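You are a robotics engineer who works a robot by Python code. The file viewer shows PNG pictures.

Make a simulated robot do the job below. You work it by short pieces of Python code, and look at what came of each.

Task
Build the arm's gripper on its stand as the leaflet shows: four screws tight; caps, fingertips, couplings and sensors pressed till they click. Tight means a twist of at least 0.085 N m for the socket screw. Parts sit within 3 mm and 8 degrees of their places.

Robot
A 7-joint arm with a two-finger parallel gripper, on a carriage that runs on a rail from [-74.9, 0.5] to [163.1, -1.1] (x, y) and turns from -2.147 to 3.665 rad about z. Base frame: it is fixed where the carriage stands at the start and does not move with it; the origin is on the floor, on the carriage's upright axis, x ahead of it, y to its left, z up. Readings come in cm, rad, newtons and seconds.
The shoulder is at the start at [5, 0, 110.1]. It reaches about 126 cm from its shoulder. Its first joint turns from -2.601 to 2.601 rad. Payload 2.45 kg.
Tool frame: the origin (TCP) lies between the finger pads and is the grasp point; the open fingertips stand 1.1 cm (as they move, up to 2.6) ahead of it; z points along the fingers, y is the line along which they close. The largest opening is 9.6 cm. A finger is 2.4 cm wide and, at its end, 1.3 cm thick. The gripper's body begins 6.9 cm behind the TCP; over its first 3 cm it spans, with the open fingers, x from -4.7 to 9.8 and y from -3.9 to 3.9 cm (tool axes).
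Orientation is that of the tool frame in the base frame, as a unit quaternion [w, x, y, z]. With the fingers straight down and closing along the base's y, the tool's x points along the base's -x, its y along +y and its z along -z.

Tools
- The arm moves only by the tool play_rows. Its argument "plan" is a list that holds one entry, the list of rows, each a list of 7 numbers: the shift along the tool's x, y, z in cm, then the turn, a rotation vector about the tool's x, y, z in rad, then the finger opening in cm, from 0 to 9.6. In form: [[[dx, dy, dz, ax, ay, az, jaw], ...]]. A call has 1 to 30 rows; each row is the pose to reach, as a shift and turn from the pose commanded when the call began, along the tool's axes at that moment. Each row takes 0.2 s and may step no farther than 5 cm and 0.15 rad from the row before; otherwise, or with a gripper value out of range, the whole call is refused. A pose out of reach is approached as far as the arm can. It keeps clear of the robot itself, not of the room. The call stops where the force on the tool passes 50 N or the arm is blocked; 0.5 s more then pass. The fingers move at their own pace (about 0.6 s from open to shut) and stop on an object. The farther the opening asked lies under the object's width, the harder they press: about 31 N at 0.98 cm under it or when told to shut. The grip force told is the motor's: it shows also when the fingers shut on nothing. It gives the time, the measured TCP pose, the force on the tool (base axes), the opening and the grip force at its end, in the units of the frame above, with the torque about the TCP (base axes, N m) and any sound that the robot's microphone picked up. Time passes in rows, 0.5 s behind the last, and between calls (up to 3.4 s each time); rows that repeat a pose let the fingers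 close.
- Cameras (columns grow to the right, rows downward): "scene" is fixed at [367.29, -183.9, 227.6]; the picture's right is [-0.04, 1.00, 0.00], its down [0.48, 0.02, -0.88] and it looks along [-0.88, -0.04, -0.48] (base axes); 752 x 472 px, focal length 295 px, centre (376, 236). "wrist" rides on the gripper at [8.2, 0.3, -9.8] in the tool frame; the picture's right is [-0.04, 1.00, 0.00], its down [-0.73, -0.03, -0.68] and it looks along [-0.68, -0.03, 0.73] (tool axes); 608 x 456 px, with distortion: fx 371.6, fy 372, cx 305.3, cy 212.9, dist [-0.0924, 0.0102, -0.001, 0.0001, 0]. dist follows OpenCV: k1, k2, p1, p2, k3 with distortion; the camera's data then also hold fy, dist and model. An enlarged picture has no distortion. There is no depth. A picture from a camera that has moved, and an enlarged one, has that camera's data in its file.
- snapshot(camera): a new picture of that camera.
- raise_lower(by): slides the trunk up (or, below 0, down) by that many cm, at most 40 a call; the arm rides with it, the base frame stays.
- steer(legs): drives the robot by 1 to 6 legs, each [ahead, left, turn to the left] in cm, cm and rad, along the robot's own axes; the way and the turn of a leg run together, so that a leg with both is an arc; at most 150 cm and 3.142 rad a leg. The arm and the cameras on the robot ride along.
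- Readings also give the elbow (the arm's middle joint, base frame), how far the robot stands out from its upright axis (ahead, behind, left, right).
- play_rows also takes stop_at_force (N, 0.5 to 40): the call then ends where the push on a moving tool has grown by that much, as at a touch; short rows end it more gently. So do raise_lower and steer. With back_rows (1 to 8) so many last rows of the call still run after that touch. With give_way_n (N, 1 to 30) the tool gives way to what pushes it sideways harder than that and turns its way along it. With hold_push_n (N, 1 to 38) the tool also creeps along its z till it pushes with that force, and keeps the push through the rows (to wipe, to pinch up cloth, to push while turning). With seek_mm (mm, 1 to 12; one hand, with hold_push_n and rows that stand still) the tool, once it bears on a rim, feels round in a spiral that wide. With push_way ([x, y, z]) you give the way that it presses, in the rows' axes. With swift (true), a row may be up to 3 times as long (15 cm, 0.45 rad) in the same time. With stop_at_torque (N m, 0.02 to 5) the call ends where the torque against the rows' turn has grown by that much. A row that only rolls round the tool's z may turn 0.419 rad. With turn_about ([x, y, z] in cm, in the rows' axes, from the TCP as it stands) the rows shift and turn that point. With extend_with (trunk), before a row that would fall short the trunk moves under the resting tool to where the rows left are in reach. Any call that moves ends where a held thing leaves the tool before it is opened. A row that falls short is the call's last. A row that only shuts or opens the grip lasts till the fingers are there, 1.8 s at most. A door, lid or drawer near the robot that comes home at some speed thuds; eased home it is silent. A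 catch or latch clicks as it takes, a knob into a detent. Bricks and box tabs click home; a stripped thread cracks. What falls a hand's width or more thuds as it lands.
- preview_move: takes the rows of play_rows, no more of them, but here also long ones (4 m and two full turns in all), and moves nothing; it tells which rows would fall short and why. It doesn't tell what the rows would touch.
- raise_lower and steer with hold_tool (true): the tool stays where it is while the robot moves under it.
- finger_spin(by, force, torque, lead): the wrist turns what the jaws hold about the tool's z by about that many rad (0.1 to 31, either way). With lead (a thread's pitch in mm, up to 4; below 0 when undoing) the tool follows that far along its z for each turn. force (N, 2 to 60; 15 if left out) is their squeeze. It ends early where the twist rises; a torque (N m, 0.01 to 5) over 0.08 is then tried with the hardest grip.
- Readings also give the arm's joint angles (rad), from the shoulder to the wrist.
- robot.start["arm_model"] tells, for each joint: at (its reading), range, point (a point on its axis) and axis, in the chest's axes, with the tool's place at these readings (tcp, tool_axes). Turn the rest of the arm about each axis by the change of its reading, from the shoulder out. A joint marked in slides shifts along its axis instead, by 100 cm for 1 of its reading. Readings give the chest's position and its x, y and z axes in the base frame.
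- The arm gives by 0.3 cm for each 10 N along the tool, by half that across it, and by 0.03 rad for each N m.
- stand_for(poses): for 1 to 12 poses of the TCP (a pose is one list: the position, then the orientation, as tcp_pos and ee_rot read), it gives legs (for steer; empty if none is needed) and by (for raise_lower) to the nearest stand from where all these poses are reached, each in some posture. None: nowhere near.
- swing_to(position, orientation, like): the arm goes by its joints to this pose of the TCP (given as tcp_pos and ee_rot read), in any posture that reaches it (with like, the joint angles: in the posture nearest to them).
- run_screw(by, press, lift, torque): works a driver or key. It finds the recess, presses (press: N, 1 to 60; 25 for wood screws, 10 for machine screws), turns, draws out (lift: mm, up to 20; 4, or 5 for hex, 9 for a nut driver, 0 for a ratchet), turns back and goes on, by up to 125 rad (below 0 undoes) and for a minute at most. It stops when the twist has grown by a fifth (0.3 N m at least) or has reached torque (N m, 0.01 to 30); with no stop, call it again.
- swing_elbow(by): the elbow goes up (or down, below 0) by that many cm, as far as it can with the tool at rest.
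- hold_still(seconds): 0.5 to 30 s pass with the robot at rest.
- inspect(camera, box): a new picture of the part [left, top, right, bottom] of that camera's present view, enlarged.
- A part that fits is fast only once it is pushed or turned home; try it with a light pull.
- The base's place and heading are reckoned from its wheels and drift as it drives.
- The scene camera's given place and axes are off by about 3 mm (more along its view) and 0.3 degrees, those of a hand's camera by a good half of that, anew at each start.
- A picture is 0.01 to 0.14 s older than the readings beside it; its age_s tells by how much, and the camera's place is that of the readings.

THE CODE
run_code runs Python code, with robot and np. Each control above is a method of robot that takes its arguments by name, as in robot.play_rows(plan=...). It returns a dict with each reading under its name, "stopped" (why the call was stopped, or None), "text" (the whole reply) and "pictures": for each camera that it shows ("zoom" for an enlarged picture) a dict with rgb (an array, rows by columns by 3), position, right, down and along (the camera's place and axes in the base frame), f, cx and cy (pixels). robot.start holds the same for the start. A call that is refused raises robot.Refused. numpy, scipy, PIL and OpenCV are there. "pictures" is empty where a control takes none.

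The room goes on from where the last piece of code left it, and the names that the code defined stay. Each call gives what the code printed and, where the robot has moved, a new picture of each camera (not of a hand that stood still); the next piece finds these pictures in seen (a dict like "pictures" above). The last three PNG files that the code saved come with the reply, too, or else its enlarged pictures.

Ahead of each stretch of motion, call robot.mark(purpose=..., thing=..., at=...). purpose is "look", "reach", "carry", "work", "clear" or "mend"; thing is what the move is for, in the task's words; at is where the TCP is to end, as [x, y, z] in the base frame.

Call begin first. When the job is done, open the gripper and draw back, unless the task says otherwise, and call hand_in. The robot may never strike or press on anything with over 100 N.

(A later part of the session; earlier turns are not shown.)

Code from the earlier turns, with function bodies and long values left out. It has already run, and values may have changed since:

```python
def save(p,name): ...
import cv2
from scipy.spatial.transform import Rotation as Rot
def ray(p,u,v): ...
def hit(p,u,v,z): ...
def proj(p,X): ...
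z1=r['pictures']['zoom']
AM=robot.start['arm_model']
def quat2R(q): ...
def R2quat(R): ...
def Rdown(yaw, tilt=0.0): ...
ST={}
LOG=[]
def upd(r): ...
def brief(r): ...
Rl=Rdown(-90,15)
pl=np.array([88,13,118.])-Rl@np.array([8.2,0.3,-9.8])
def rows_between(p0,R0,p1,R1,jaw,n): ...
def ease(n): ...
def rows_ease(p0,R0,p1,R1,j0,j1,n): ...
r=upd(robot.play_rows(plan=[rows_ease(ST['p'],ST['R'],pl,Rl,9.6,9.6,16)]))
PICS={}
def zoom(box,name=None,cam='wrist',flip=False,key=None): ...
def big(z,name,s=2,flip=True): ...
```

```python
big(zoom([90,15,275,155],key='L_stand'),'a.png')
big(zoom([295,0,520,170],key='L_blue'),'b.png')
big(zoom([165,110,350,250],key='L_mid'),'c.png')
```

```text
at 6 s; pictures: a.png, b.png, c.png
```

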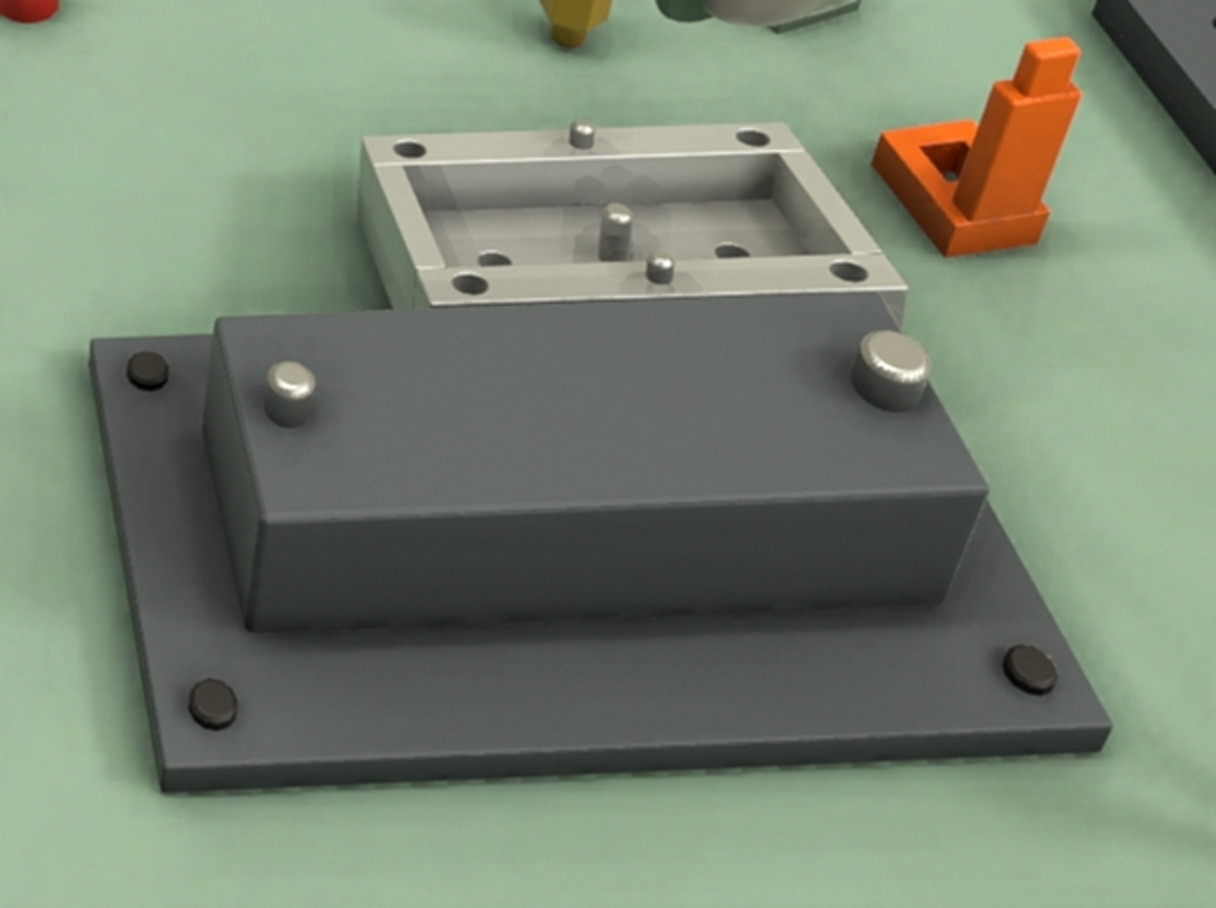

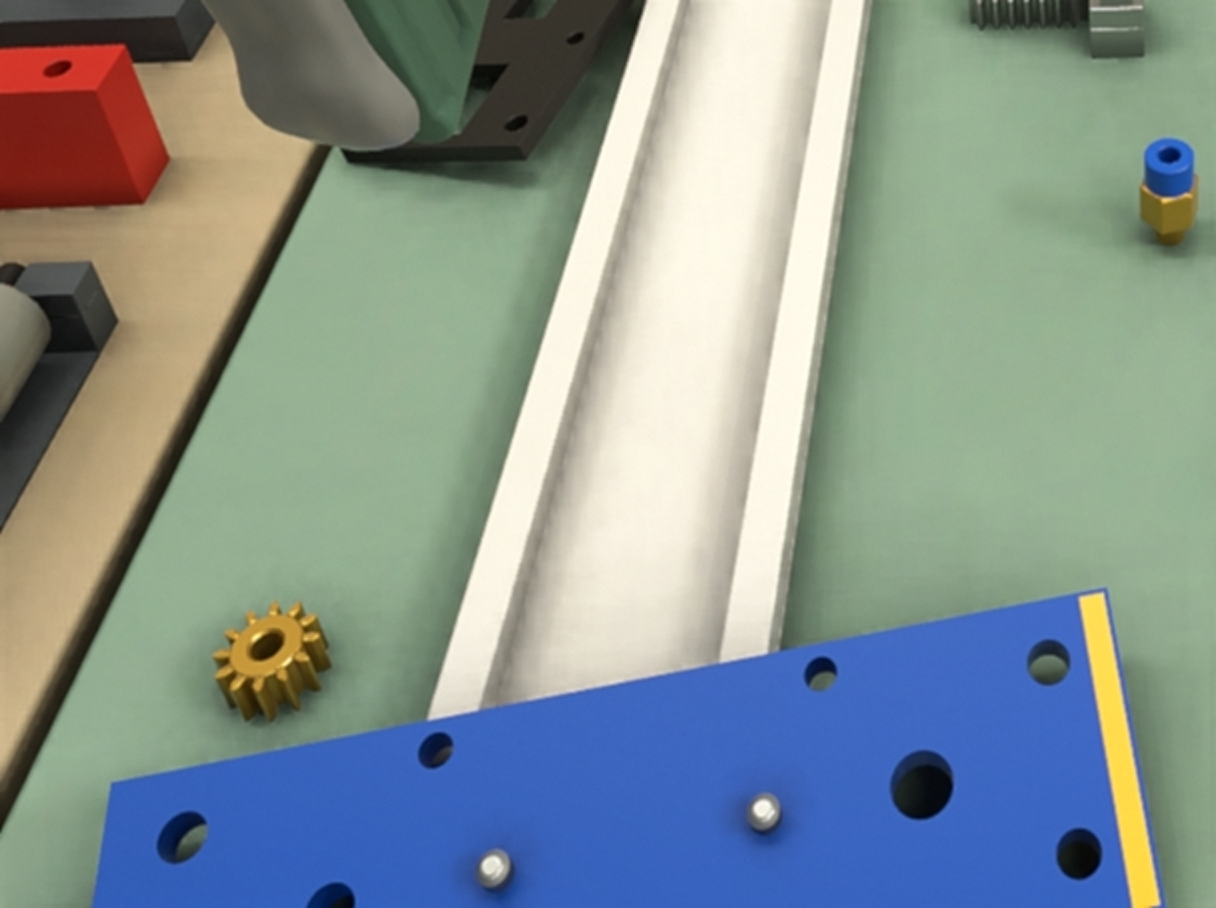

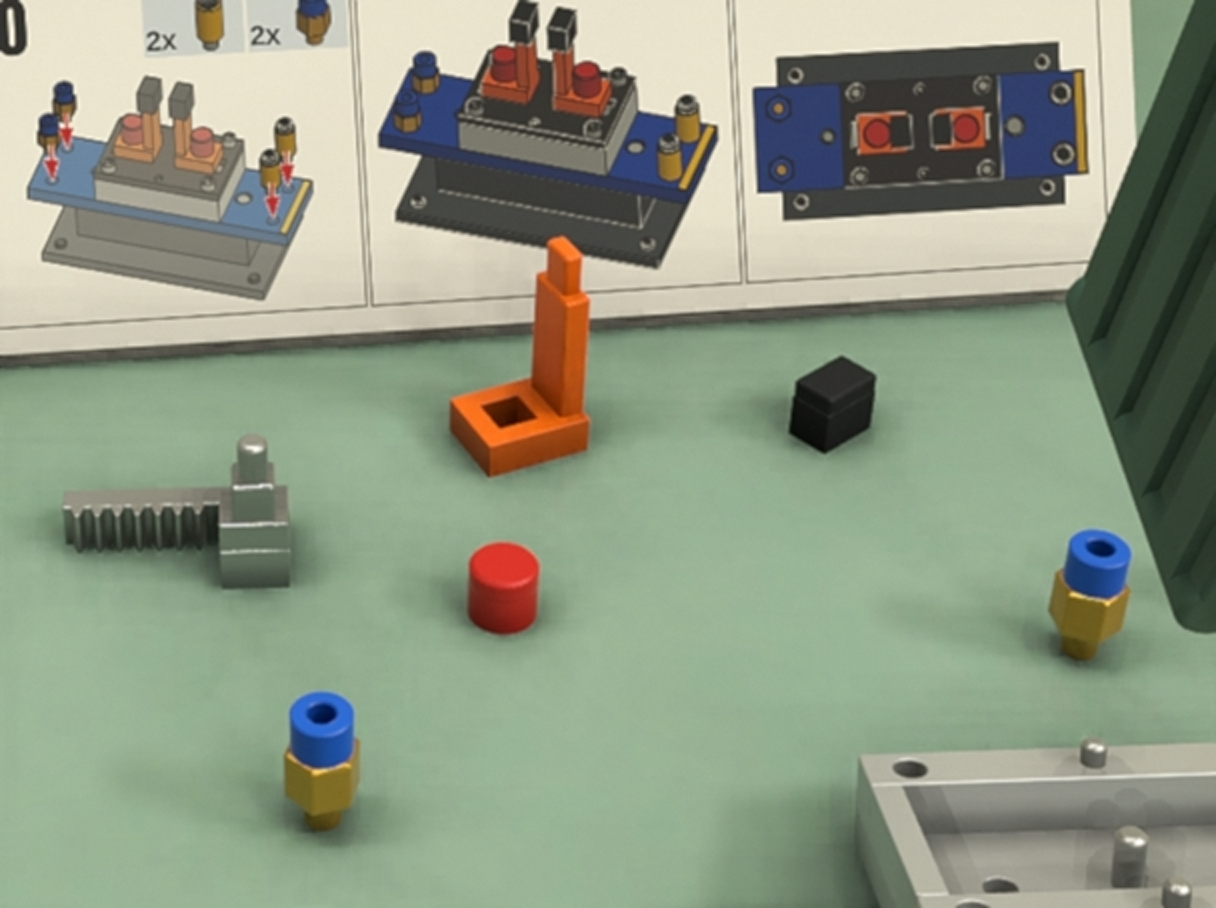

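```python
def tri(obs):
    A=np.zeros((3,3)); b=np.zeros(3)
    for p,u,v in obs:
        o,d=ray(p,u,v); M=np.eye(3)-np.outer(d,d); A+=M; b+=M@o
    X=np.linalg.solve(A,b)
    res=[np.linalg.norm(np.cross(X-ray(p,u,v)[0],ray(p,u,v)[1])) for p,u,v in obs]
    return X,np.array(res)
def unflip(z,u,v,s=2):
    h,w=z['rgb'].shape[:2]
    return (z, w-1-((u+0.5)/s-0.5), h-1-((v+0.5)/s-0.5))
zs=PICS['L_stand']; print({k:v for k,v in zs.items() if k!='rgb'}); zbl=PICS['L_blue']; zm=PICS['L_mid']
for n,a,b in [('thin pin top',unflip(zs,291,375),(z1,421,210)),('thick pin top',unflip(zs,895,352),(z1,524,287)),
   ('block FL',unflip(zs,262,520),(z1,378,214)),('block FR',unflip(zs,987,490),(z1,492,306)),
   ('base FL',unflip(zs,163,768),(z1,307,241)),('base FR',unflip(zs,1110,727),(z1,467,360)),
   ('blue BR',unflip(zbl,1107,589),(z1,289,176)),('blue BL',unflip(zbl,112,783),(z1,93,59)),
   ('blue pinR',unflip(zbl,764,808),(z1,174,138)),('red top',unflip(zm,503,565),(z1,607,241)),('coupl',unflip(zm,322,712),(z1,483,188))]:
    print(n,*tri([a,b]))
big(zoom([0,0,150,112],key='L_r1'),'a.png')
big(zoom([0,100,180,235],key='L_r2'),'b.png')
big(zoom([370,110,490,200],key='L_cov'),'c.png')
```

```text
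{'position': array([ 87.9 ,  13.12, 117.8 ]), 'right': array([-0.9989,  0.0443,  0.0135]), 'down': array([0.035 , 0.5315, 0.8464]), 'along': array([ 0.0303,  0.846 , -0.5324]), 'f': 1112.7, 'cx': 691.8, 'cy': 627.9, 'age_s': 0.041, 'tcp': array([ 88.26,  23.41, 110.44]), 'Rt': array([[-0.0058, -1.    , -0.0007],
       [-0.9658,  0.0054,  0.2594],
       [-0.2594,  0.0021, -0.9658]])}
thin pin top [96.3599 38.0334 87.3178] [0.0387 0.0387]
thick pin top [106.8008  38.1154  87.1396] [0.0177 0.0177]
block FL [95.5151 35.9408 86.4753] [0.0257 0.0257]
block FR [107.6145  35.9815  86.1375] [0.0797 0.0797]
base FL [93.6701 33.5789 83.3495] [0.0924 0.0924]
base FR [109.5702  33.9928  82.9802] [0.1899 0.1899]
blue BR [87.6459 35.2565 85.2759] [0.0296 0.0296]
blue BL [69.7622 32.0755 85.5209] [0.1675 0.1675]
blue pinR [81.3655 31.3264 84.9633] [0.166 0.166]
red top [93.8428 53.2781 83.8577] [0.0207 0.0207]
coupl [89.5271 47.1074 85.5645] [0.0221 0.0221]
at 6 s; pictures: a.png, b.png, c.png
```

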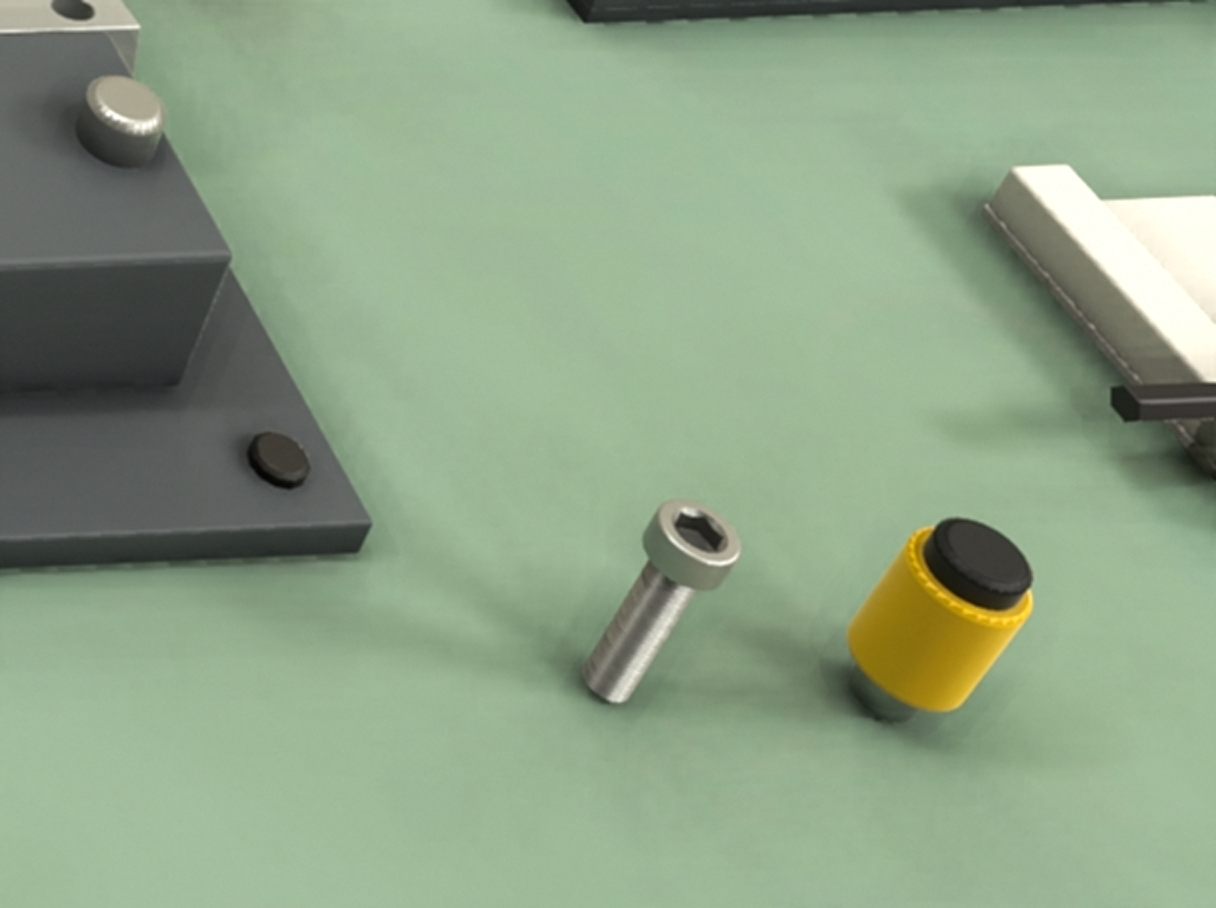

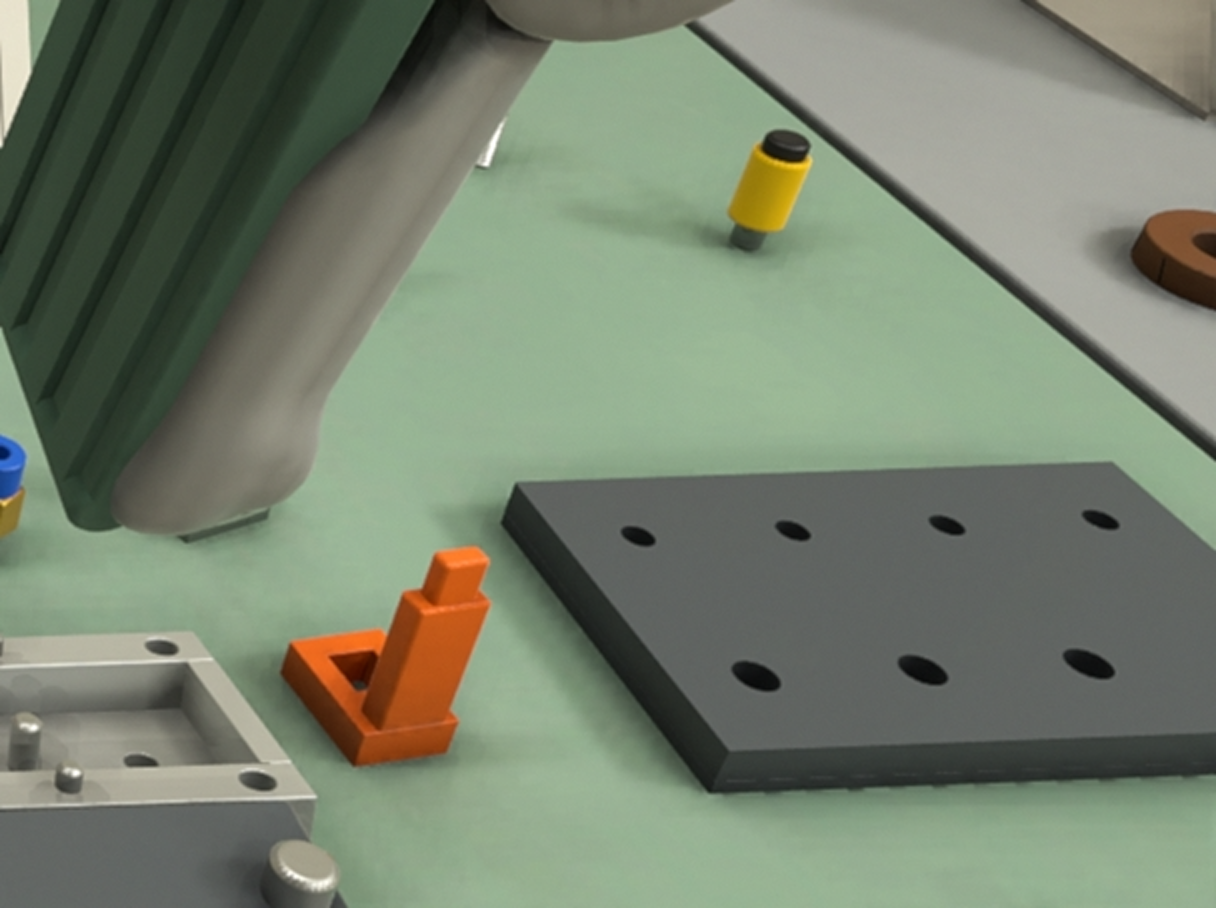

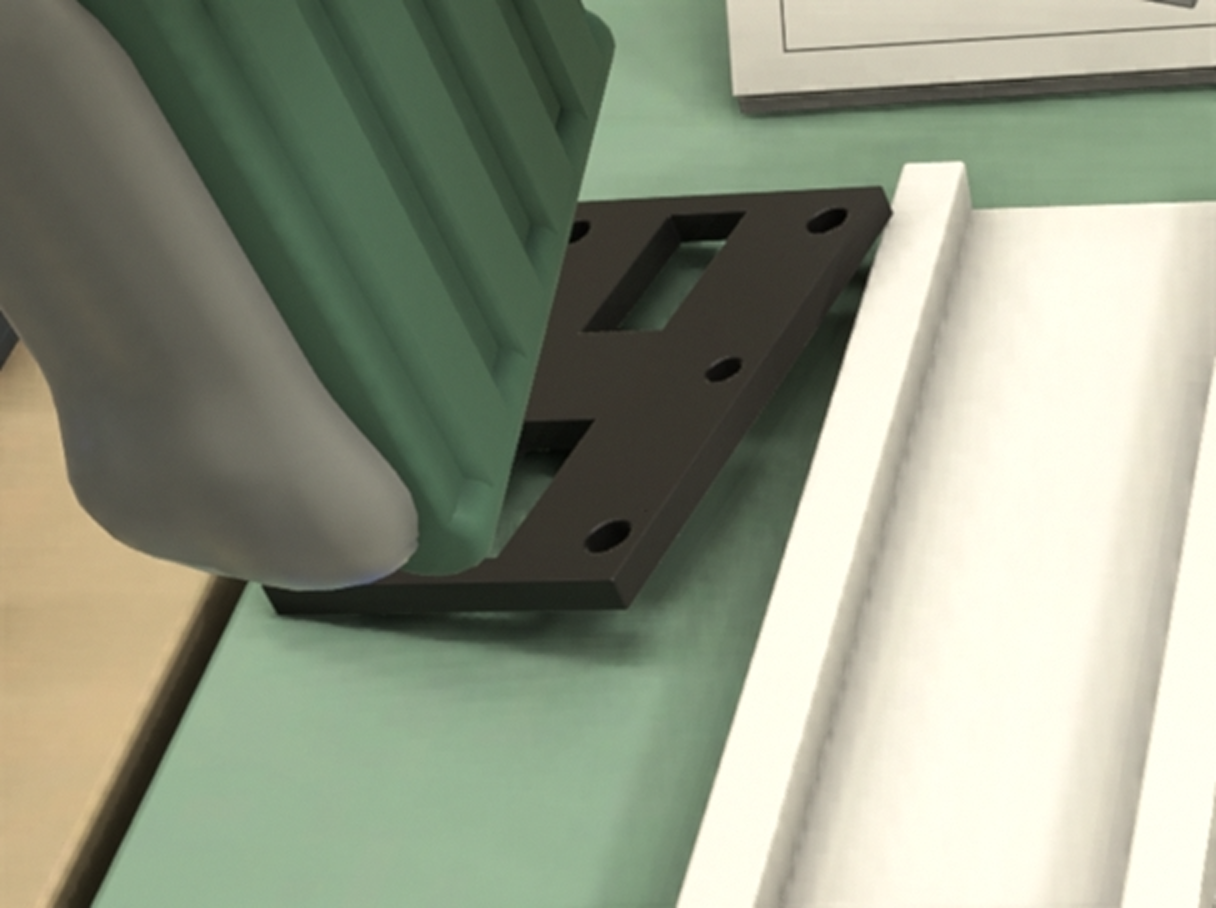

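```python
CMD={'p':pl.copy(),'R':Rl.copy(),'j':9.6}
def mkrows(way,p0,R0,j0,step=3.5,astep=0.11,nmin=2,prof=True):
    # way: list of (p,R,jaw); rounded polyline through them, eased at both ends
    P=[np.array(p0,float)]+[np.array(w[0],float) for w in way]; Rs=[R0]+[w[1] for w in way]; J=[j0]+[w[2] for w in way]
    L=[max(np.linalg.norm(P[i+1]-P[i])/step,Rot.from_matrix(Rs[i].T@Rs[i+1]).magnitude()/astep,1e-3) for i in range(len(way))]
    cum=np.concatenate([[0],np.cumsum(L)]); n=max(nmin,int(np.ceil(cum[-1])))
    out=[]
    for s in (ease(n) if prof else np.arange(1,n+1)/n)*cum[-1]:
        i=min(np.searchsorted(cum,s,side='left')-1,len(way)-1); i=max(i,0); f=min(1,(s-cum[i])/L[i])
        p=P[i]+(P[i+1]-P[i])*f; R=Rs[i]@Rot.from_rotvec(Rot.from_matrix(Rs[i].T@Rs[i+1]).as_rotvec()*f).as_matrix()
        out.append([float(x) for x in [*(R0.T@(p-P[0])),*Rot.from_matrix(R0.T@R).as_rotvec(),np.clip(J[i]+(J[i+1]-J[i])*f,0,9.6)]])
    return out
def go(way,step=3.5,astep=0.11,nmin=2,extra=0,prof=True,preview=False,**kw):
    way=[(w[0],w[1],CMD['j'] if (len(w)<3 or w[2] is None) else w[2]) for w in way]
    rows=mkrows(way,CMD['p'],CMD['R'],CMD['j'],step,astep,nmin,prof); rows+= [rows[-1]]*extra
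    if preview: print(len(rows),robot.preview_move(plan=[rows[:30]])['text']); return
    r=upd(robot.play_rows(plan=[rows],**kw)); brief(r)
    CMD['j']=way[-1][2]
    if r['stopped'] is None and not kw.get('hold_push_n') and not kw.get('give_way_n'):
        CMD['p']=np.array(way[-1][0],float); CMD['R']=way[-1][1].copy()
    else:
        CMD['p']=ST['p'].copy(); CMD['R']=ST['R'].copy()
    e=ST['p']-np.array(way[-1][0]); er=Rot.from_matrix(ST['R']@way[-1][1].T).as_rotvec()
    print('   err',e,er)
    return r
def mark(purpose,thing,at): robot.mark(purpose=purpose,thing=thing,at=[round(float(x),2) for x in at])
# the commanded pose is not known exactly after the drive: start from the reading
CMD['p']=ST['p'].copy(); CMD['R']=ST['R'].copy()
mark('reach','blue base plate',[78.5,30.8,86])
go([((77,30.5,98),Rdown(190),8.0)],preview=True)
r=go([((77,30.5,98),Rdown(190),8.0)])
```

```text
13 every row is in reach
t=9.7 p=[77.13, 30.43, 98.18] yaw=-169.90 z=[ 0.006   0.0005 -1.    ] F=[-0.4, -0.2, -0.2] T=[-0.03, 0.02, 0.02] w=8.01 g=0.1 stop=None q= [-0.71, 1.773, 0.024, 0.002, -0.002, -1.77, 0.527] ["joints allow a turn about the tool's z of: [2.443, -3.491]"]
   err [ 0.13 -0.07  0.18] [ 0.0005 -0.006   0.0017]
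at 10 s; pictures: scene, wrist
```

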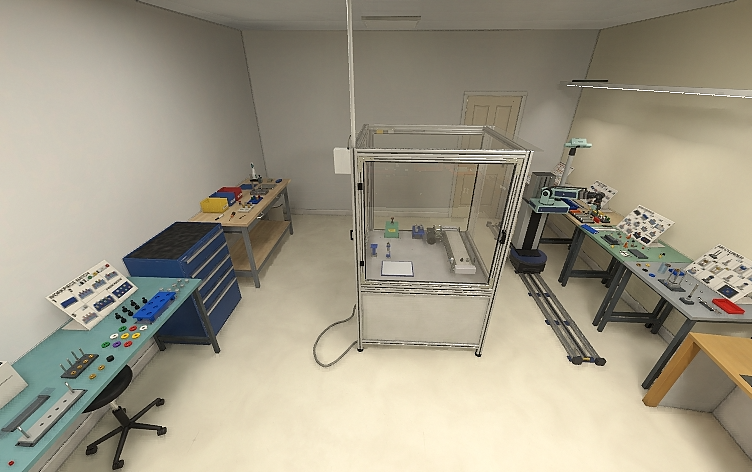

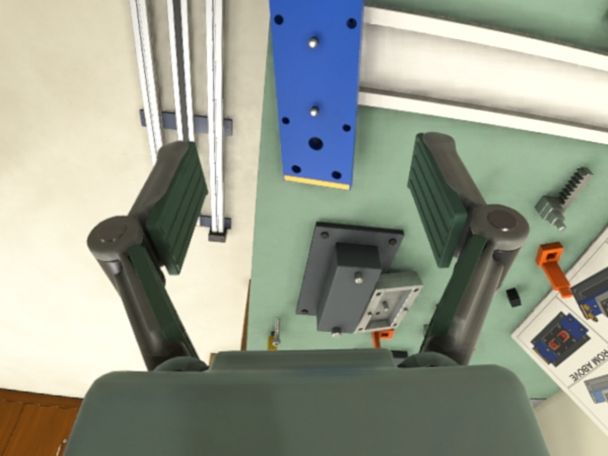

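```python
import time
V={}
def grab(key,box=(0,0,608,360),tile=(120,90)):
    t0=time.time()
    x0,y0,x1,y1=box; tw,th=tile; F=371.6*608/tw
    zs=[]
    nx=max(1,int(np.ceil((x1-x0-tw)/(tw*0.92)))+1); ny=max(1,int(np.ceil((y1-y0-th)/(th*0.92)))+1)
    xs=np.linspace(x0,max(x0,x1-tw),nx); ys=np.linspace(y0,max(y0,y1-th),ny)
    for y in ys:
        for x in xs:
            x=min(int(x),608-tw); y=min(int(y),456-th)
            zs.append(robot.inspect(camera='wrist',box=[x,y,x+tw,y+th])['pictures']['zoom'])
    ex=np.array([[(-z['cx'])/z['f'],(-z['cy'])/z['f'],(607-z['cx'])/z['f'],(455-z['cy'])/z['f']] for z in zs])
    cx=-np.floor(ex[:,0].min()*F); cy=-np.floor(ex[:,1].min()*F); W=int(ex[:,2].max()*F+cx)+1; H=int(ex[:,3].max()*F+cy)+1
    acc=np.zeros((H,W,3),np.float32); wt=np.zeros((H,W),np.float32)
    wx=np.minimum(np.arange(608),607-np.arange(608)); wy=np.minimum(np.arange(456),455-np.arange(456))
    w0=(np.minimum(np.minimum(wx[None,:],wy[:,None]),25)/25.).astype(np.float32)**2+1e-6
    for z in zs:
        s=F/z['f']; M=np.array([[s,0,cx-s*z['cx']],[0,s,cy-s*z['cy']]])
        w=cv2.warpAffine(w0,M,(W,H)); acc+=cv2.warpAffine(z['rgb'],M,(W,H),flags=cv2.INTER_CUBIC,borderMode=cv2.BORDER_REPLICATE)*w[...,None]; wt+=w
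    img=np.clip(acc/np.maximum(wt,1e-9)[...,None],0,255).astype(np.uint8)
    z=zs[0]; v=dict(rgb=img,f=F,cx=cx,cy=cy,position=z['position'],right=z['right'],down=z['down'],along=z['along'],tcp=ST['p'].copy(),Rt=ST['R'].copy(),w=ST['w'],key=key)
    V[key]=v; print(key,len(zs),'tiles',img.shape,round(time.time()-t0,1),'s'); return v
v=grab('b1',(130,0,608,360))
save(cv2.resize(v['rgb'],None,fx=.5,fy=.5,interpolation=cv2.INTER_AREA),'a.png')
```

```text
b1 25 tiles (2017, 2644, 3) 53.8 s
at 10 s; pictures: a.png
```

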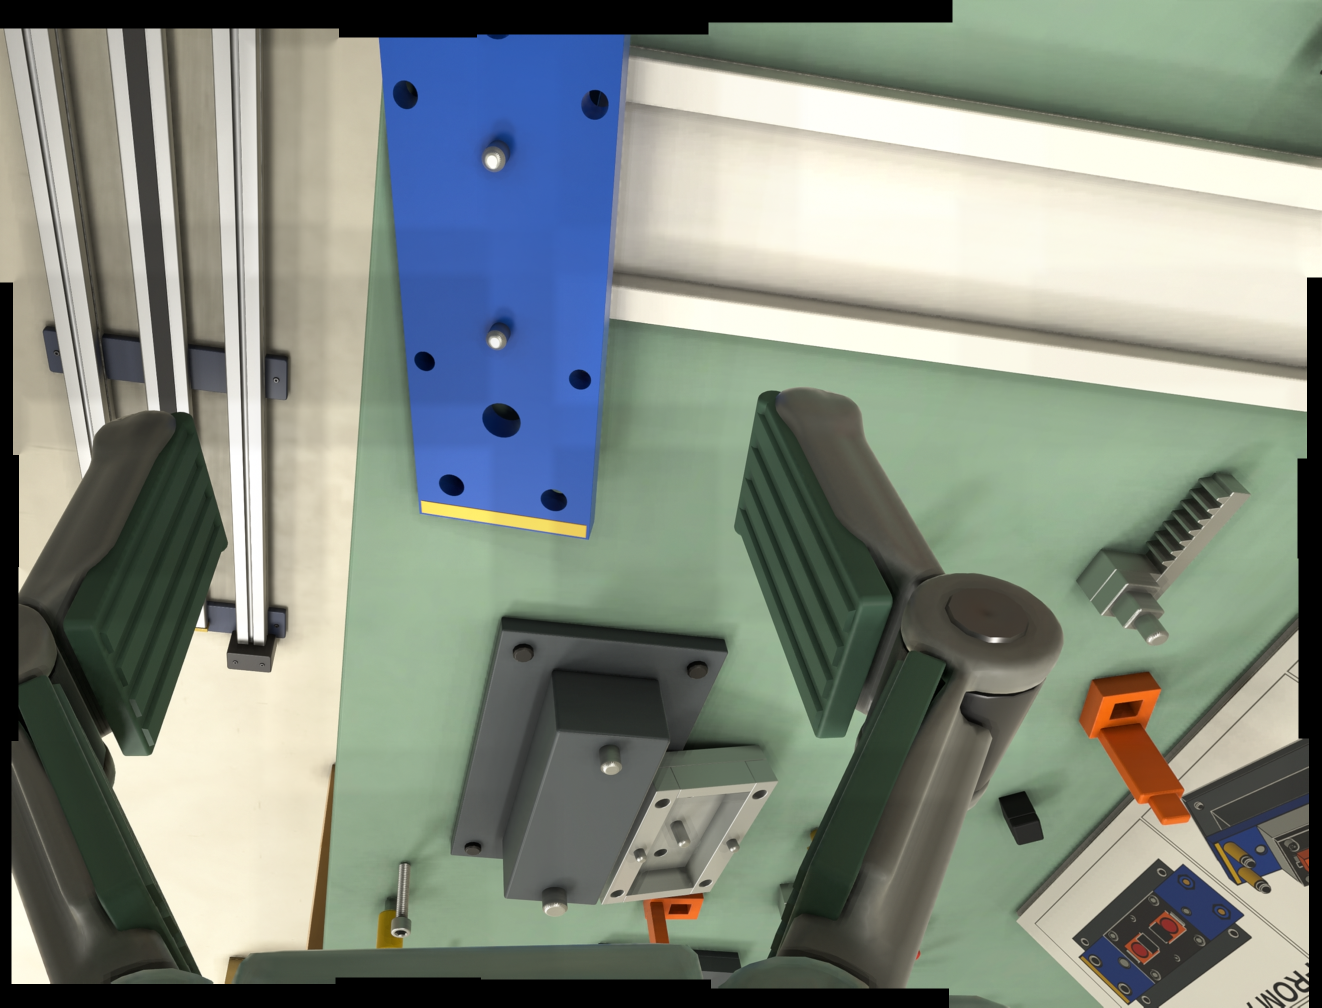

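```python
b1=V['b1']
def H(v,u,w,s=.5): return (v,(u+.5)/s-.5,(w+.5)/s-.5)
pairs=[('sh-+',unflip(zbl,436,750),H(b1,595,104)),('sh++',unflip(zbl,821,673),H(b1,580,379)),('big',unflip(zbl,922,784),H(b1,501,420)),
('sen+',unflip(zbl,1048,662),H(b1,554,500)),('sen-',unflip(zbl,1079,853),H(b1,451,485)),('pin-',unflip(zbl,494,866),H(b1,493,160)),('pin+',unflip(zbl,764,810),H(b1,497,341)),('BR',unflip(zbl,1107,589),H(b1,589,539)),
('baseFL',unflip(zs,163,768),H(b1,502,631)),('baseBL',unflip(zs,92,341),H(b1,727,653)),('baseFR',unflip(zs,1110,727),H(b1,451,854)),('baseFLbot',unflip(zs,163,790),H(b1,504,617)),
('blockFL',unflip(zs,262,520),H(b1,554,730)),('blockBL',unflip(zs,218,320),H(b1,667,739)),('blockFR',unflip(zs,987,490),H(b1,505,897)),
('thin',unflip(zs,291,375),H(b1,611,767)),('thick',unflip(zs,895,352),H(b1,555,909)),
('h--',unflip(zs,470,284),H(b1,662,802)),('h-+',unflip(zs,410,149),H(b1,759,794)),('h+-',unflip(zs,849,271),H(b1,617,893)),('h++',unflip(zs,753,138),H(b1,706,883)),
('screwA',unflip(PICS['L_r1'],699,530),H(b1,401,932)),('screwAbot',unflip(PICS['L_r1'],608,682),H(b1,404,864))]
for n,a,b in pairs: print(n,*tri([a,b]))
```

```text
sh-+ [74.9003 33.3082 84.1496] [0.0669 0.0669]
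sh++ [82.0013 34.4854 84.1298] [0.065 0.065]
big [84.0294 32.5428 83.5122] [0.0661 0.0661]
sen+ [86.4263 34.598  83.9722] [0.0478 0.0478]
sen- [86.9547 31.3627 83.0631] [0.062 0.062]
pin- [76.4939 31.1603 84.0238] [0.0754 0.0754]
pin+ [81.2158 31.9643 83.9822] [0.0461 0.0461]
BR [87.6349 35.9684 84.2257] [0.0338 0.0338]
baseFL [93.8268 34.1109 82.5745] [0.0293 0.0293]
baseBL [93.9466 43.0505 82.4861] [0.0293 0.0293]
baseFR [109.7466  34.0591  82.4565] [0.0323 0.0323]
baseFLbot [93.9006 34.2274 81.7259] [0.0369 0.0369]
blockFL [95.6327 36.3188 85.759 ] [0.0965 0.0965]
blockBL [95.7588 40.6884 85.6085] [0.08 0.08]
blockFR [107.9652  36.4071  85.615 ] [0.0406 0.0406]
thin [96.5541 38.6146 86.5327] [0.0888 0.0888]
thick [107.1423  38.5488  86.5312] [0.0683 0.0683]
h-- [100.9364  42.0518  84.7417] [0.0623 0.0623]
h-+ [101.1187  46.601   83.7776] [0.0536 0.0536]
h+- [108.1429  41.8254  84.9174] [0.0483 0.0483]
h++ [108.3375  46.4113  83.9111] [0.0233 0.0233]
screwA [112.2436  31.9586  85.4386] [0.0545 0.0545]
screwAbot [112.2841  31.9411  81.7117] [0.0929 0.0929]
at 10 s; pictures: none, as the robot has not moved
```

```python
src='''
import numpy as np, cv2
from scipy.spatial.transform import Rotation as Rot
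from scipy.optimize import least_squares
from scipy.ndimage import map_coordinates
G=dict(he=np.zeros(6))
def Cn(v):
    C=np.stack([v['right'],v['down'],v['along']],1); u,s,t=np.linalg.svd(C); return u@t
def cam(v,he=None,dv=None):
    he=G['he'] if he is None else he; dv=v.get('dv',np.zeros(6)) if dv is None else dv
    if 'C0' not in v: v['C0']=Cn(v)
    C=v['C0']; Rt=C@G['Rtc'].T; p=np.array(v['position'],float); tcp=p-Rt@G['ptc']
    dR=Rot.from_rotvec(dv[3:]).as_matrix(); Rt=dR@Rt; tcp=tcp+dv[:3]
    return tcp+Rt@(G['ptc']+he[:3]), Rt@Rot.from_rotvec(he[3:]).as_matrix()@G['Rtc'], tcp, Rt
def pj(v,X,c=None):
    c=cam(v) if c is None else c
    Y=(np.asarray(X,float)-c[0])@c[1]
    return np.stack([v['f']*Y[...,0]/Y[...,2]+v['cx'],v['f']*Y[...,1]/Y[...,2]+v['cy']],-1)
def ry(v,u,w,c=None):
    c=cam(v) if c is None else c
    d=c[1]@np.array([(u-v['cx'])/v['f'],(w-v['cy'])/v['f'],1.]); return c[0],d/np.linalg.norm(d)
def hz(v,u,w,z):
    o,d=ry(v,u,w); return o+d*(z-o[2])/d[2]
def poseR(q): # x,y,z,yaw,roll(about own x),pitch(about own y) in degrees
    return Rot.from_euler('ZYX',[q[3],q[5],q[4]],degrees=True).as_matrix()
def Rpose(p,R):
    a=Rot.from_matrix(R).as_euler('ZYX',degrees=True); return np.array([*p,a[0],a[2],a[1]])
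# primitives: ('box',x0,x1,y0,y1,z0,z1) ('cyl',x,y,r,z0,z1[,chamfer]) ('hole',x,y,r,z) ('rect',x0,x1,y0,y1,z) ('seg',a,b) ('prism',pts,z0,z1)
def edges(prims,oc):
    E=[]
    for k,p in enumerate(prims):
        t=p[0]
        if t in('box','prism'):
            if t=='box': _,x0,x1,y0,y1,z0,z1=p; P=[(x0,y0),(x1,y0),(x1,y1),(x0,y1)]
            else: _,P,z0,z1=p
            n=len(P)
            for i in range(n):
                a,b=P[i],P[(i+1)%n]
                E+=[('s',(*a,z1),(*b,z1),k,'top'),('s',(*a,z0),(*b,z0),k,'bot'),('s',(*a,z0),(*a,z1),k,'ver')]
        elif t=='rect':
            _,x0,x1,y0,y1,z=p; P=[(x0,y0),(x1,y0),(x1,y1),(x0,y1)]
            for i in range(4): E.append(('s',(*P[i],z),(*P[(i+1)%4],z),k,'top'))
        elif t=='seg': E.append(('s',p[1],p[2],k,'top'))
        elif t=='hole': E.append(('c',(p[1],p[2],p[4]),p[3],k,'top'))
        elif t=='cyl':
            _,x,y,r,z0,z1=p[:6]; ch=p[6] if len(p)>6 else 0
            E.append(('c',(x,y,z1),r-ch,k,'top')); E.append(('c',(x,y,z0),r,k,'bot'))
            d=np.array([oc[0]-x,oc[1]-y]); D=max(np.linalg.norm(d),r*1.01); a=np.arctan2(d[1],d[0]); b=np.arccos(r/D)
            for s in(1,-1):
                q=(x+r*np.cos(a+s*b),y+r*np.sin(a+s*b)); E.append(('s',(*q,z0),(*q,z1-ch),k,'sil'))
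    return E
def ept(e,t):
    t=np.asarray(t)[:,None]
    if e[0]=='s': return np.array(e[1],float)*(1-t)+np.array(e[2],float)*t
    return np.array(e[1],float)+e[2]*np.concatenate([np.cos(2*np.pi*t),np.sin(2*np.pi*t),0*t],1)
def occl(prims,o,X,m=0.012):
    D=X-o; out=np.zeros(len(X),bool)
    for p in prims:
        if p[0] in('box','prism'):
            if p[0]=='box': _,x0,x1,y0,y1,z0,z1=p; P=[(x0,y0),(x1,y0),(x1,y1),(x0,y1)]
            else: _,P,z0,z1=p
        elif p[0]=='cyl':
            z0,z1=p[4],p[5]-(p[6] if len(p)>6 else 0); P=[(p[1]+p[3]*np.cos(a),p[2]+p[3]*np.sin(a)) for a in np.arange(20)*np.pi/10]
        else: continue
        P=np.array(P,float); e=np.roll(P,-1,0)-P; N=np.stack([e[:,1],-e[:,0],0*e[:,0]],1); N/=np.linalg.norm(N,axis=1)[:,None]
        c=(N[:,:2]*P).sum(1); N=np.vstack([N,[0,0,1],[0,0,-1]]); c=np.concatenate([c,[z1,-z0]])-m
        den=D@N.T; num=c-o@N.T; den=np.where(abs(den)<1e-9,1e-9,den); T=num/den
        lo=np.where(den<0,T,-9).max(1); hi=np.where(den>0,T,9).min(1)
        out|=(np.maximum(lo,0)<np.minimum(hi,1))
    return out
def tipz(w): return G['tipz'](w)
def fingers(w):
    t=tipz(w); o=[]
    for s in(1,-1):
        a,b=sorted([s*(w/2-0.06),s*(w/2+1.45)]); o.append(('box',-1.3,1.3,a,b,t-4.7,t+0.06))
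        a,b=sorted([s*(w/2+0.4),s*(w/2+2.3)]); o.append(('box',-1.4,1.6,a,b,t-5.6,t-3.0))
    return o
class Obj:
    def __init__(s,name,model,q,hand=False): s.name=name; s.model=model; s.q=np.array(q,float); s.hand=hand
def objRT(o,c,q=None):
    q=o.q if q is None else q; R=poseR(q); p=q[:3]
    if o.hand: return c[3]@R, c[2]+c[3]@p
    return R,p
def sample(v,o,D,others=(),sp=9,skip=None):
    c=cam(v); R,p=objRT(o,c); oc=R.T@(c[0]-p); pr=o.model(D); E=edges(pr,oc); out=[]; h,w=v['rgb'].shape[:2]
    for i,e in enumerate(E):
        if skip and skip(e): continue
        u=pj(v,ept(e,np.linspace(0,1,25))@R.T+p,c); L=np.linalg.norm(np.diff(u,axis=0),axis=1).sum(); n=int(min(L/sp,40))
        if n<2: continue
        t=(np.arange(n)+.5)/n
        if e[0]=='s': t=0.06+0.88*t
        Xl=ept(e,t); X=Xl@R.T+p; u=pj(v,X,c); u2=pj(v,ept(e,t+1e-4)@R.T+p,c); tg=u2-u; tg/=np.linalg.norm(tg,axis=1)[:,None]+1e-12
        out.append((np.full(n,i),t,Xl,X,u,np.stack([-tg[:,1],tg[:,0]],1)))
    if not out: return None
    I,t,Xl,X,u,N=[np.concatenate(a) for a in zip(*out)]
    ok=~occl(pr,oc,Xl)&(u[:,0]>8)&(u[:,0]<w-8)&(u[:,1]>8)&(u[:,1]<h-8)
    if 'w' in v: ok&=~occl(fingers(v['w']),c[3].T@(c[0]-c[2]),(X-c[2])@c[3],0)
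    ok&=(u[:,1]-v['cy'])/v['f']<0.365
    for b in others:
        if b is o: continue
        Rb,pb=objRT(b,c); ok&=~occl(b.model(D),Rb.T@(c[0]-pb),(X-pb)@Rb,0.03)
    if ok.any(): ok[ok]&=v['rgb'][u[ok,1].astype(int),u[ok,0].astype(int)].sum(1)>0
    return dict(v=v,o=o,I=I[ok],t=t[ok],u=u[ok],N=N[ok])
def measure(m,rad,thr=2.0):
    v=m['v']
    if 'sm' not in v: v['sm']=cv2.GaussianBlur((np.sqrt(v['rgb'].astype(np.float32)+4)*12),(0,0),1.1).astype(np.float16).astype(np.float32)
    s=np.arange(-rad-1,rad+1.01,0.5); T=np.stack([m['N'][:,1],-m['N'][:,0]],1); prof=0
    for k in(-2.5,0,2.5):
        P=m['u'][:,None,:]+k*T[:,None,:]+s[None,:,None]*m['N'][:,None,:]
        prof=prof+cv2.remap(v['sm'],P[...,0].astype(np.float32),P[...,1].astype(np.float32),cv2.INTER_LINEAR,borderMode=cv2.BORDER_REPLICATE)/3
    g=np.linalg.norm(prof[:,2:]-prof[:,:-2],axis=2); ss=s[1:-1]
    pk=np.zeros_like(g); pk[:,1:-1]=(g[:,1:-1]>=g[:,2:])&(g[:,1:-1]>=g[:,:-2])
    k=np.argmax(pk*np.sqrt(g)*np.exp(-0.5*(ss/(rad*0.9))**2),1); k=np.clip(k,1,len(ss)-2); r=np.arange(len(k))
    a,b,c=g[r,k-1],g[r,k],g[r,k+1]; d=np.clip(0.5*(a-c)/(a-2*b+c-1e-9),-1,1)*0.5
    ok=(b>thr)&(pk[r,k]>0); off=ss[k]+d
    return dict(v=v,o=m['o'],I=m['I'][ok],t=m['t'][ok],u=(m['u']+off[:,None]*m['N'])[ok],N=m['N'][ok],g=b[ok])
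def resid(m,D,c,q):
    v=m['v'];o=m['o']; R,p=objRT(o,c,q); E=edges(o.model(D),R.T@(c[0]-p)); X=np.zeros((len(m['I']),3))
    for i in np.unique(m['I']): k=m['I']==i; X[k]=ept(E[i],m['t'][k])
    return ((pj(v,X@R.T+p,c)-m['u'])*m['N']).sum(1)
def solve(M,D,free,dims=(),he=False,dvs=(),pts=(),sig=(0.03,0.0015),extra=None,scale=1.5,nfev=25,pw=3.0):
    # free: {obj:[indices]}; pts: (view,obj,local point or fn(D),u,v)
    objs=list(free); x0=[]
    for o in objs: x0+=list(o.q[free[o]])
    x0+=[D[k] for k in dims]
    if he: x0+=list(G['he'])
    for v in dvs: x0+=list(v.get('dv',np.zeros(6)))
    def un(x):
        i=0;Q={}
        for o in objs: q=o.q.copy(); n=len(free[o]); q[free[o]]=x[i:i+n]; i+=n; Q[o]=q
        DD=dict(D)
        for k in dims: DD[k]=x[i]; i+=1
        h=G['he']
        if he: h=x[i:i+6]; i+=6
        dv={}
        for v in dvs: dv[v['key']]=x[i:i+6]; i+=6
        return Q,DD,h,dv
    rob=lambda r:np.sign(r)*np.sqrt(np.log1p((r/scale)**2))*scale
    def f(x,raw=False):
        Q,DD,h,dv=un(x); cs={}; out=[]; rs=[]
        def cc(v):
            if id(v) not in cs: cs[id(v)]=cam(v,h,dv.get(v.get('key')))
            return cs[id(v)]
        for m in M:
            r=resid(m,DD,cc(m['v']),Q.get(m['o'],m['o'].q)); rs.append(r); out.append(rob(r)/pw)
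        for v,o,P,u,w in pts:
            R,p=objRT(o,cc(v),Q.get(o,o.q)); P=P(DD) if callable(P) else P
            r=pj(v,R@np.array(P,float)+p,cc(v))-(u,w); rs.append(r); out.append(r/3.)
        if raw: return rs
        if he: out.append(h/np.array([.17]*3+[.003]*3))
        for k in dv: out.append(dv[k]/np.array([sig[0]]*3+[sig[1]]*3))
        out.append((x-np.array(x0))*0.05)
        if extra: out.append(np.array(extra(Q,DD,h),float))
        return np.concatenate(out)
    s=least_squares(f,np.array(x0,float),x_scale='jac',max_nfev=nfev,diff_step=None)
    Q,DD,h,dv=un(s.x)
    for o in objs: o.q=Q[o]
    D.update(DD); G['he']=np.array(h)
    for v in dvs: v['dv']=np.array(dv[v['key']])
    try: sd=np.sqrt(np.diag(np.linalg.inv(s.jac.T@s.jac)))
    except Exception: sd=None
    return f(s.x,True),sd
def draw(v,objs,D,box=None,name=None,s=None,flip=False,M=(),gam=1.0,pad=60):
    S=[sample(v,o,D,objs,sp=4) for o in objs]; S=[m for m in S if m is not None and len(m['u'])]
    h,w=v['rgb'].shape[:2]
    if box is None:
        U=np.concatenate([m['u'] for m in S]); box=[*(U.min(0)-pad),*(U.max(0)+pad)]
    x0,y0,x1,y1=int(max(0,box[0])),int(max(0,box[1])),int(min(w,box[2])),int(min(h,box[3]))
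    if s is None: s=min(1200/(x1-x0),1000/(y1-y0),4)
    im=cv2.resize(v['rgb'][y0:y1,x0:x1],None,fx=s,fy=s,interpolation=cv2.INTER_CUBIC if s>1 else cv2.INTER_AREA)
    im=(255*(im/255.)**gam).astype(np.uint8)
    for m in S:
        for u in m['u']: cv2.circle(im,(int(((u[0]-x0+.5)*s-.5)*8),int(((u[1]-y0+.5)*s-.5)*8)),9,(255,0,255),-1,cv2.LINE_AA,3)
    if flip: im=np.ascontiguousarray(im[::-1,::-1])
    if name:
        from PIL import Image; Image.fromarray(im).save(name)
    return im
'''
open('vis.py','w').write(src); exec(src)
# nominal camera mount from pictures and readings
Rs=[];ps=[]
for p,t,R in [(robot.start['pictures']['wrist'],np.array(robot.start['tcp_pos']),quat2R(robot.start['ee_rot'])),(zs,zs['tcp'],zs['Rt']),(b1,b1['tcp'],b1['Rt'])]:
    Rs.append(R.T@Cn(p)); ps.append(R.T@(p['position']-t)); print(Rot.from_matrix(Rs[-1]).as_rotvec(),ps[-1])
G['Rtc']=Rot.from_matrix(np.array(Rs)).mean().as_matrix(); G['ptc']=np.mean(ps,0); print(G)
print(LOG[-1]['ee_rot'])
```

```text
[-0.5726 -0.5983  1.5279] [ 8.15    0.5294 -9.699 ]
[-0.5762 -0.5986  1.529 ] [ 8.0306  0.32   -9.777 ]
[-0.5746 -0.5938  1.5305] [ 8.3102  0.5711 -9.7902]
{'he': array([0., 0., 0., 0., 0., 0.]), 'Rtc': array([[-0.0402, -0.7345, -0.6775],
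       [ 0.9992, -0.03  , -0.0267],
       [-0.0007, -0.678 ,  0.7351]]), 'ptc': array([ 8.1636,  0.4735, -9.7554])}
[0.003, -0.088, 0.996, 0.0]
at 10 s; pictures: none, as the robot has not moved
```

```python
def FK(r):
    q=np.array(r['joint angles'])-np.array(AM['at']); p=np.array(AM['tcp'],float); R=np.array(AM['tool_axes']).T
    for i in range(6,-1,-1):
        a=np.array(AM['axis'][i]); a=a/np.linalg.norm(a); c=np.array(AM['point'][i])
        if AM['slides'][i]: p=p+a*100*q[i]
        else:
            Q=Rot.from_rotvec(a*q[i]).as_matrix(); p=c+Q@(p-c); R=Q@R
    C=np.array(r['chest axes']).T
    return np.array(r['chest position'])+C@p, C@R
for r in [robot.start]+LOG:
    p,R=FK(r); print(r['tcp_pos'],p-r['tcp_pos'],Rot.from_matrix(R@quat2R(r['ee_rot']).T).as_rotvec(),r['chest position'],r['chest axes'][0])
s=robot.snapshot(camera='wrist'); print(s['text']); print({k:v for k,v in s['pictures']['wrist'].items() if k!='rgb'}); print(b1['position'])
```

```text
[74.64, -23.74, 105.5] [-0.0372  0.0394 -0.0786] [-0.0019  0.      0.    ] [-0.04, -0.0, 110.08] [1.0, 0.0, 0.0]
[110.1, -24.44, 105.53] [-0.0589  0.0918 -0.1461] [ 0.0001  0.0001 -0.0008] [35.56, -0.14, 110.05] [1.0, -0.0068, -0.0001]
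[88.26, 23.41, 110.44] [0.0599 0.0729 0.042 ] [0.0003 0.0004 0.0005] [35.61, -0.14, 110.06] [1.0, -0.0069, 0.0]
[77.13, 30.43, 98.18] [-0.1335  0.1866 -0.0232] [-0.0001  0.0025 -0.0005] [35.6, -0.14, 110.06] [1.0, -0.0069, 0.0]
taken
{'position': array([ 68.79,  29.53, 107.92]), 'right': array([-0.1356,  0.9907,  0.0026]), 'down': array([0.7259, 0.0975, 0.6809]), 'along': array([ 0.6743,  0.0942, -0.7324]), 'f': 371.6, 'cx': 305.3, 'cy': 212.9, 'fy': 372.0, 'dist': array([-0.0924,  0.0102, -0.001 ,  0.0001,  0.    ]), 'model': 'radial', 'age_s': 0.034}
[ 68.79  29.53 107.92]
at 10 s; pictures: none, as the robot has not moved
```

```python
src=src.replace("G=dict(he=np.zeros(6))","G=globals().get('G',dict(he=np.zeros(6))); DV=globals().get('DV',{})")
src=src.replace("dv=v.get('dv',np.zeros(6)) if dv is None else dv","dv=DV.get(v.get('key'),np.zeros(6)) if dv is None else dv")
src=src.replace("x0+=list(v.get('dv',np.zeros(6)))","x0+=list(DV.get(v['key'],np.zeros(6)))").replace("v['dv']=np.array(dv[v['key']])","DV[v['key']]=np.array(dv[v['key']])")
src=src.replace("sig=(0.03,0.0015)","sig=(0.06,0.0015)")
exec(src)
G['ptc']=np.array([8.2,0.3,-9.8]); G['tipz']=lambda w: float(np.interp(w,[0,2,4,6,8,9.6],[2.6,2.58,2.45,2.15,1.65,1.1]))
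for k in ('L_stand','L_blue','L_mid','L_r1','L_r2','L_cov'): PICS[k]['key']='L'; PICS[k]['w']=9.59
D=dict(sbx=8.0,sby=4.5,sbz=0.8,skx=6.2,sky=2.2,skz=4.0,spx=5.3,sr1=.35,sr2=.5,sph=0.8,sbolx=6.9,sboly=3.4,
       px=9.0,py=2.9,pt=0.8,shx=3.6,shy=2.3,shr=0.27,ppx=2.4,ppr=0.25,pph=0.6,phr1=0.38,phr2=0.53,ptx=7.8,pty=1.7,ptr=0.37,
       hx=4.4,hy=2.9,hz=1.8,hix=3.7,hiy=1.8,hfl=0.6,hhr=0.3,hpr=0.2,hph=0.4,har=0.28,hah=1.6,hfr=0.28)
def m_stand(D): return [('box',-D['sbx'],D['sbx'],-D['sby'],D['sby'],0,D['sbz']),('box',-D['skx'],D['skx'],-D['sky'],D['sky'],D['sbz'],D['skz']),
   ('cyl',-D['spx'],0,D['sr1'],D['skz'],D['skz']+D['sph'],0.1),('cyl',D['spx'],0,D['sr2'],D['skz'],D['skz']+D['sph'],0.1)]
def m_plate(D): # origin at the middle of the top face
    o=[('box',-D['px'],D['px'],-D['py'],D['py'],-D['pt'],0),('hole',-D['spx'],0,D['phr1'],0),('hole',D['spx'],0,D['phr2'],0)]
    for a in(1,-1):
        o.append(('cyl',a*D['ppx'],0,D['ppr'],0,D['pph'],0.1))
        for b in(1,-1): o+=[('hole',a*D['shx'],b*D['shy'],D['shr'],0),('hole',a*D['ptx'],b*D['pty'],D['ptr'],0)]
    return o
def m_hous(D): # origin at the middle of the rim's top
    x,y,z,ix,iy=D['hx'],D['hy'],D['hz'],D['hix'],D['hiy']; fl=-z+D['hfl']
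    o=[('box',-x,x,iy,y,-z,0),('box',-x,x,-y,-iy,-z,0),('box',ix,x,-iy,iy,-z,0),('box',-x,-ix,-iy,iy,-z,0),('rect',-ix,ix,-iy,iy,fl),('cyl',0,0,D['har'],fl,-z+D['hah'],0.1)]
    for a in(1,-1):
        o+=[('cyl',0,a*D['shy'],D['hpr'],0,D['hph'],0.08),('hole',a*D['ppx'],0,D['hfr'],fl)]
        for b in(1,-1): o.append(('hole',a*D['shx'],b*D['shy'],D['hhr'],0))
    return o
stand=Obj('stand',m_stand,[101.85,38.57,81.7,0,0,0]); plate=Obj('plate',m_plate,[78.85,31.6,83.55,9.5,15,0]); hous=Obj('hous',m_hous,[104.6,44.2,84.35,-1.5,-12,0])
def PT(t,o,P): return (t[0],o,P,t[1],t[2])
pts=[]
loc={'sh-+':(plate,lambda D:(-D['shx'],D['shy'],0)),'sh++':(plate,lambda D:(D['shx'],D['shy'],0)),'big':(plate,lambda D:(D['spx'],0,0)),'sen+':(plate,lambda D:(D['ptx'],D['pty'],0)),'sen-':(plate,lambda D:(D['ptx'],-D['pty'],0)),
'pin-':(plate,lambda D:(-D['ppx'],0,D['pph'])),'pin+':(plate,lambda D:(D['ppx'],0,D['pph'])),'BR':(plate,lambda D:(D['px'],D['py'],0)),
'baseFL':(stand,lambda D:(-D['sbx'],-D['sby'],D['sbz'])),'baseBL':(stand,lambda D:(-D['sbx'],D['sby'],D['sbz'])),'baseFR':(stand,lambda D:(D['sbx'],-D['sby'],D['sbz'])),'baseFLbot':(stand,lambda D:(-D['sbx'],-D['sby'],0)),
'blockFL':(stand,lambda D:(-D['skx'],-D['sky'],D['skz'])),'blockBL':(stand,lambda D:(-D['skx'],D['sky'],D['skz'])),'blockFR':(stand,lambda D:(D['skx'],-D['sky'],D['skz'])),
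'thin':(stand,lambda D:(-D['spx'],0,D['skz']+D['sph'])),'thick':(stand,lambda D:(D['spx'],0,D['skz']+D['sph'])),
'h--':(hous,lambda D:(-D['shx'],-D['shy'],0)),'h-+':(hous,lambda D:(-D['shx'],D['shy'],0)),'h+-':(hous,lambda D:(D['shx'],-D['shy'],0)),'h++':(hous,lambda D:(D['shx'],D['shy'],0))}
for n,a,b in pairs:
    if n in loc: pts+=[PT(a,*loc[n]),PT(b,*loc[n])]
rs,sd=solve([],D,{stand:[0,1,2,3],plate:[0,1,2,3,4,5],hous:[0,1,2,3,4,5]},dims=['sbx','sby','sbz','skx','sky','skz','spx','sph','px','py','shx','shy','ppx','pph','ptx','pty'],he=True,dvs=[zs,b1],pts=pts)
print(np.abs(rs).mean(),G['he'],DV); print(stand.q,plate.q,hous.q); print({k:round(v,3) for k,v in D.items()})
objs=[stand,plate,hous]
draw(zs,objs,D,name='a.png',flip=True); draw(b1,[plate],D,name='b.png'); draw(b1,[stand,hous],D,name='c.png');
```

```text
0.730755584037898 [ 0.0499  0.0649 -0.0169  0.0002  0.0001 -0.0003] {'L': array([-0.0016, -0.007 , -0.0087, -0.0001,  0.    ,  0.0003]), 'b1': array([ 0.0016,  0.007 ,  0.0087, -0.0002, -0.0002, -0.0003])}
[101.8035  38.5785  81.7433  -0.2505   0.       0.    ] [78.7617 31.7003 83.4562  9.4247 15.1653  0.1209] [104.6072  44.2663  84.2989  -1.6484 -11.8296  -1.3676]
{'sbx': np.float64(7.944), 'sby': np.float64(4.437), 'sbz': np.float64(0.725), 'skx': np.float64(6.104), 'sky': np.float64(2.153), 'skz': np.float64(3.841), 'spx': np.float64(5.3), 'sr1': 0.35, 'sr2': 0.5, 'sph': np.float64(0.919), 'sbolx': 6.9, 'sboly': 3.4, 'px': np.float64(9.412), 'py': np.float64(2.901), 'pt': 0.8, 'shx': np.float64(3.612), 'shy': np.float64(2.33), 'shr': 0.27, 'ppx': np.float64(2.402), 'ppr': 0.25, 'pph': np.float64(0.514), 'phr1': 0.38, 'phr2': 0.53, 'ptx': np.float64(8.009), 'pty': np.float64(1.71), 'ptr': 0.37, 'hx': 4.4, 'hy': 2.9, 'hz': 1.8, 'hix': 3.7, 'hiy': 1.8, 'hfl':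 0.6, 'hhr': 0.3, 'hpr': 0.2, 'hph': 0.4, 'har': 0.28, 'hah': 1.6, 'hfr': 0.28}
at 10 s; pictures: a.png, b.png, c.png
```

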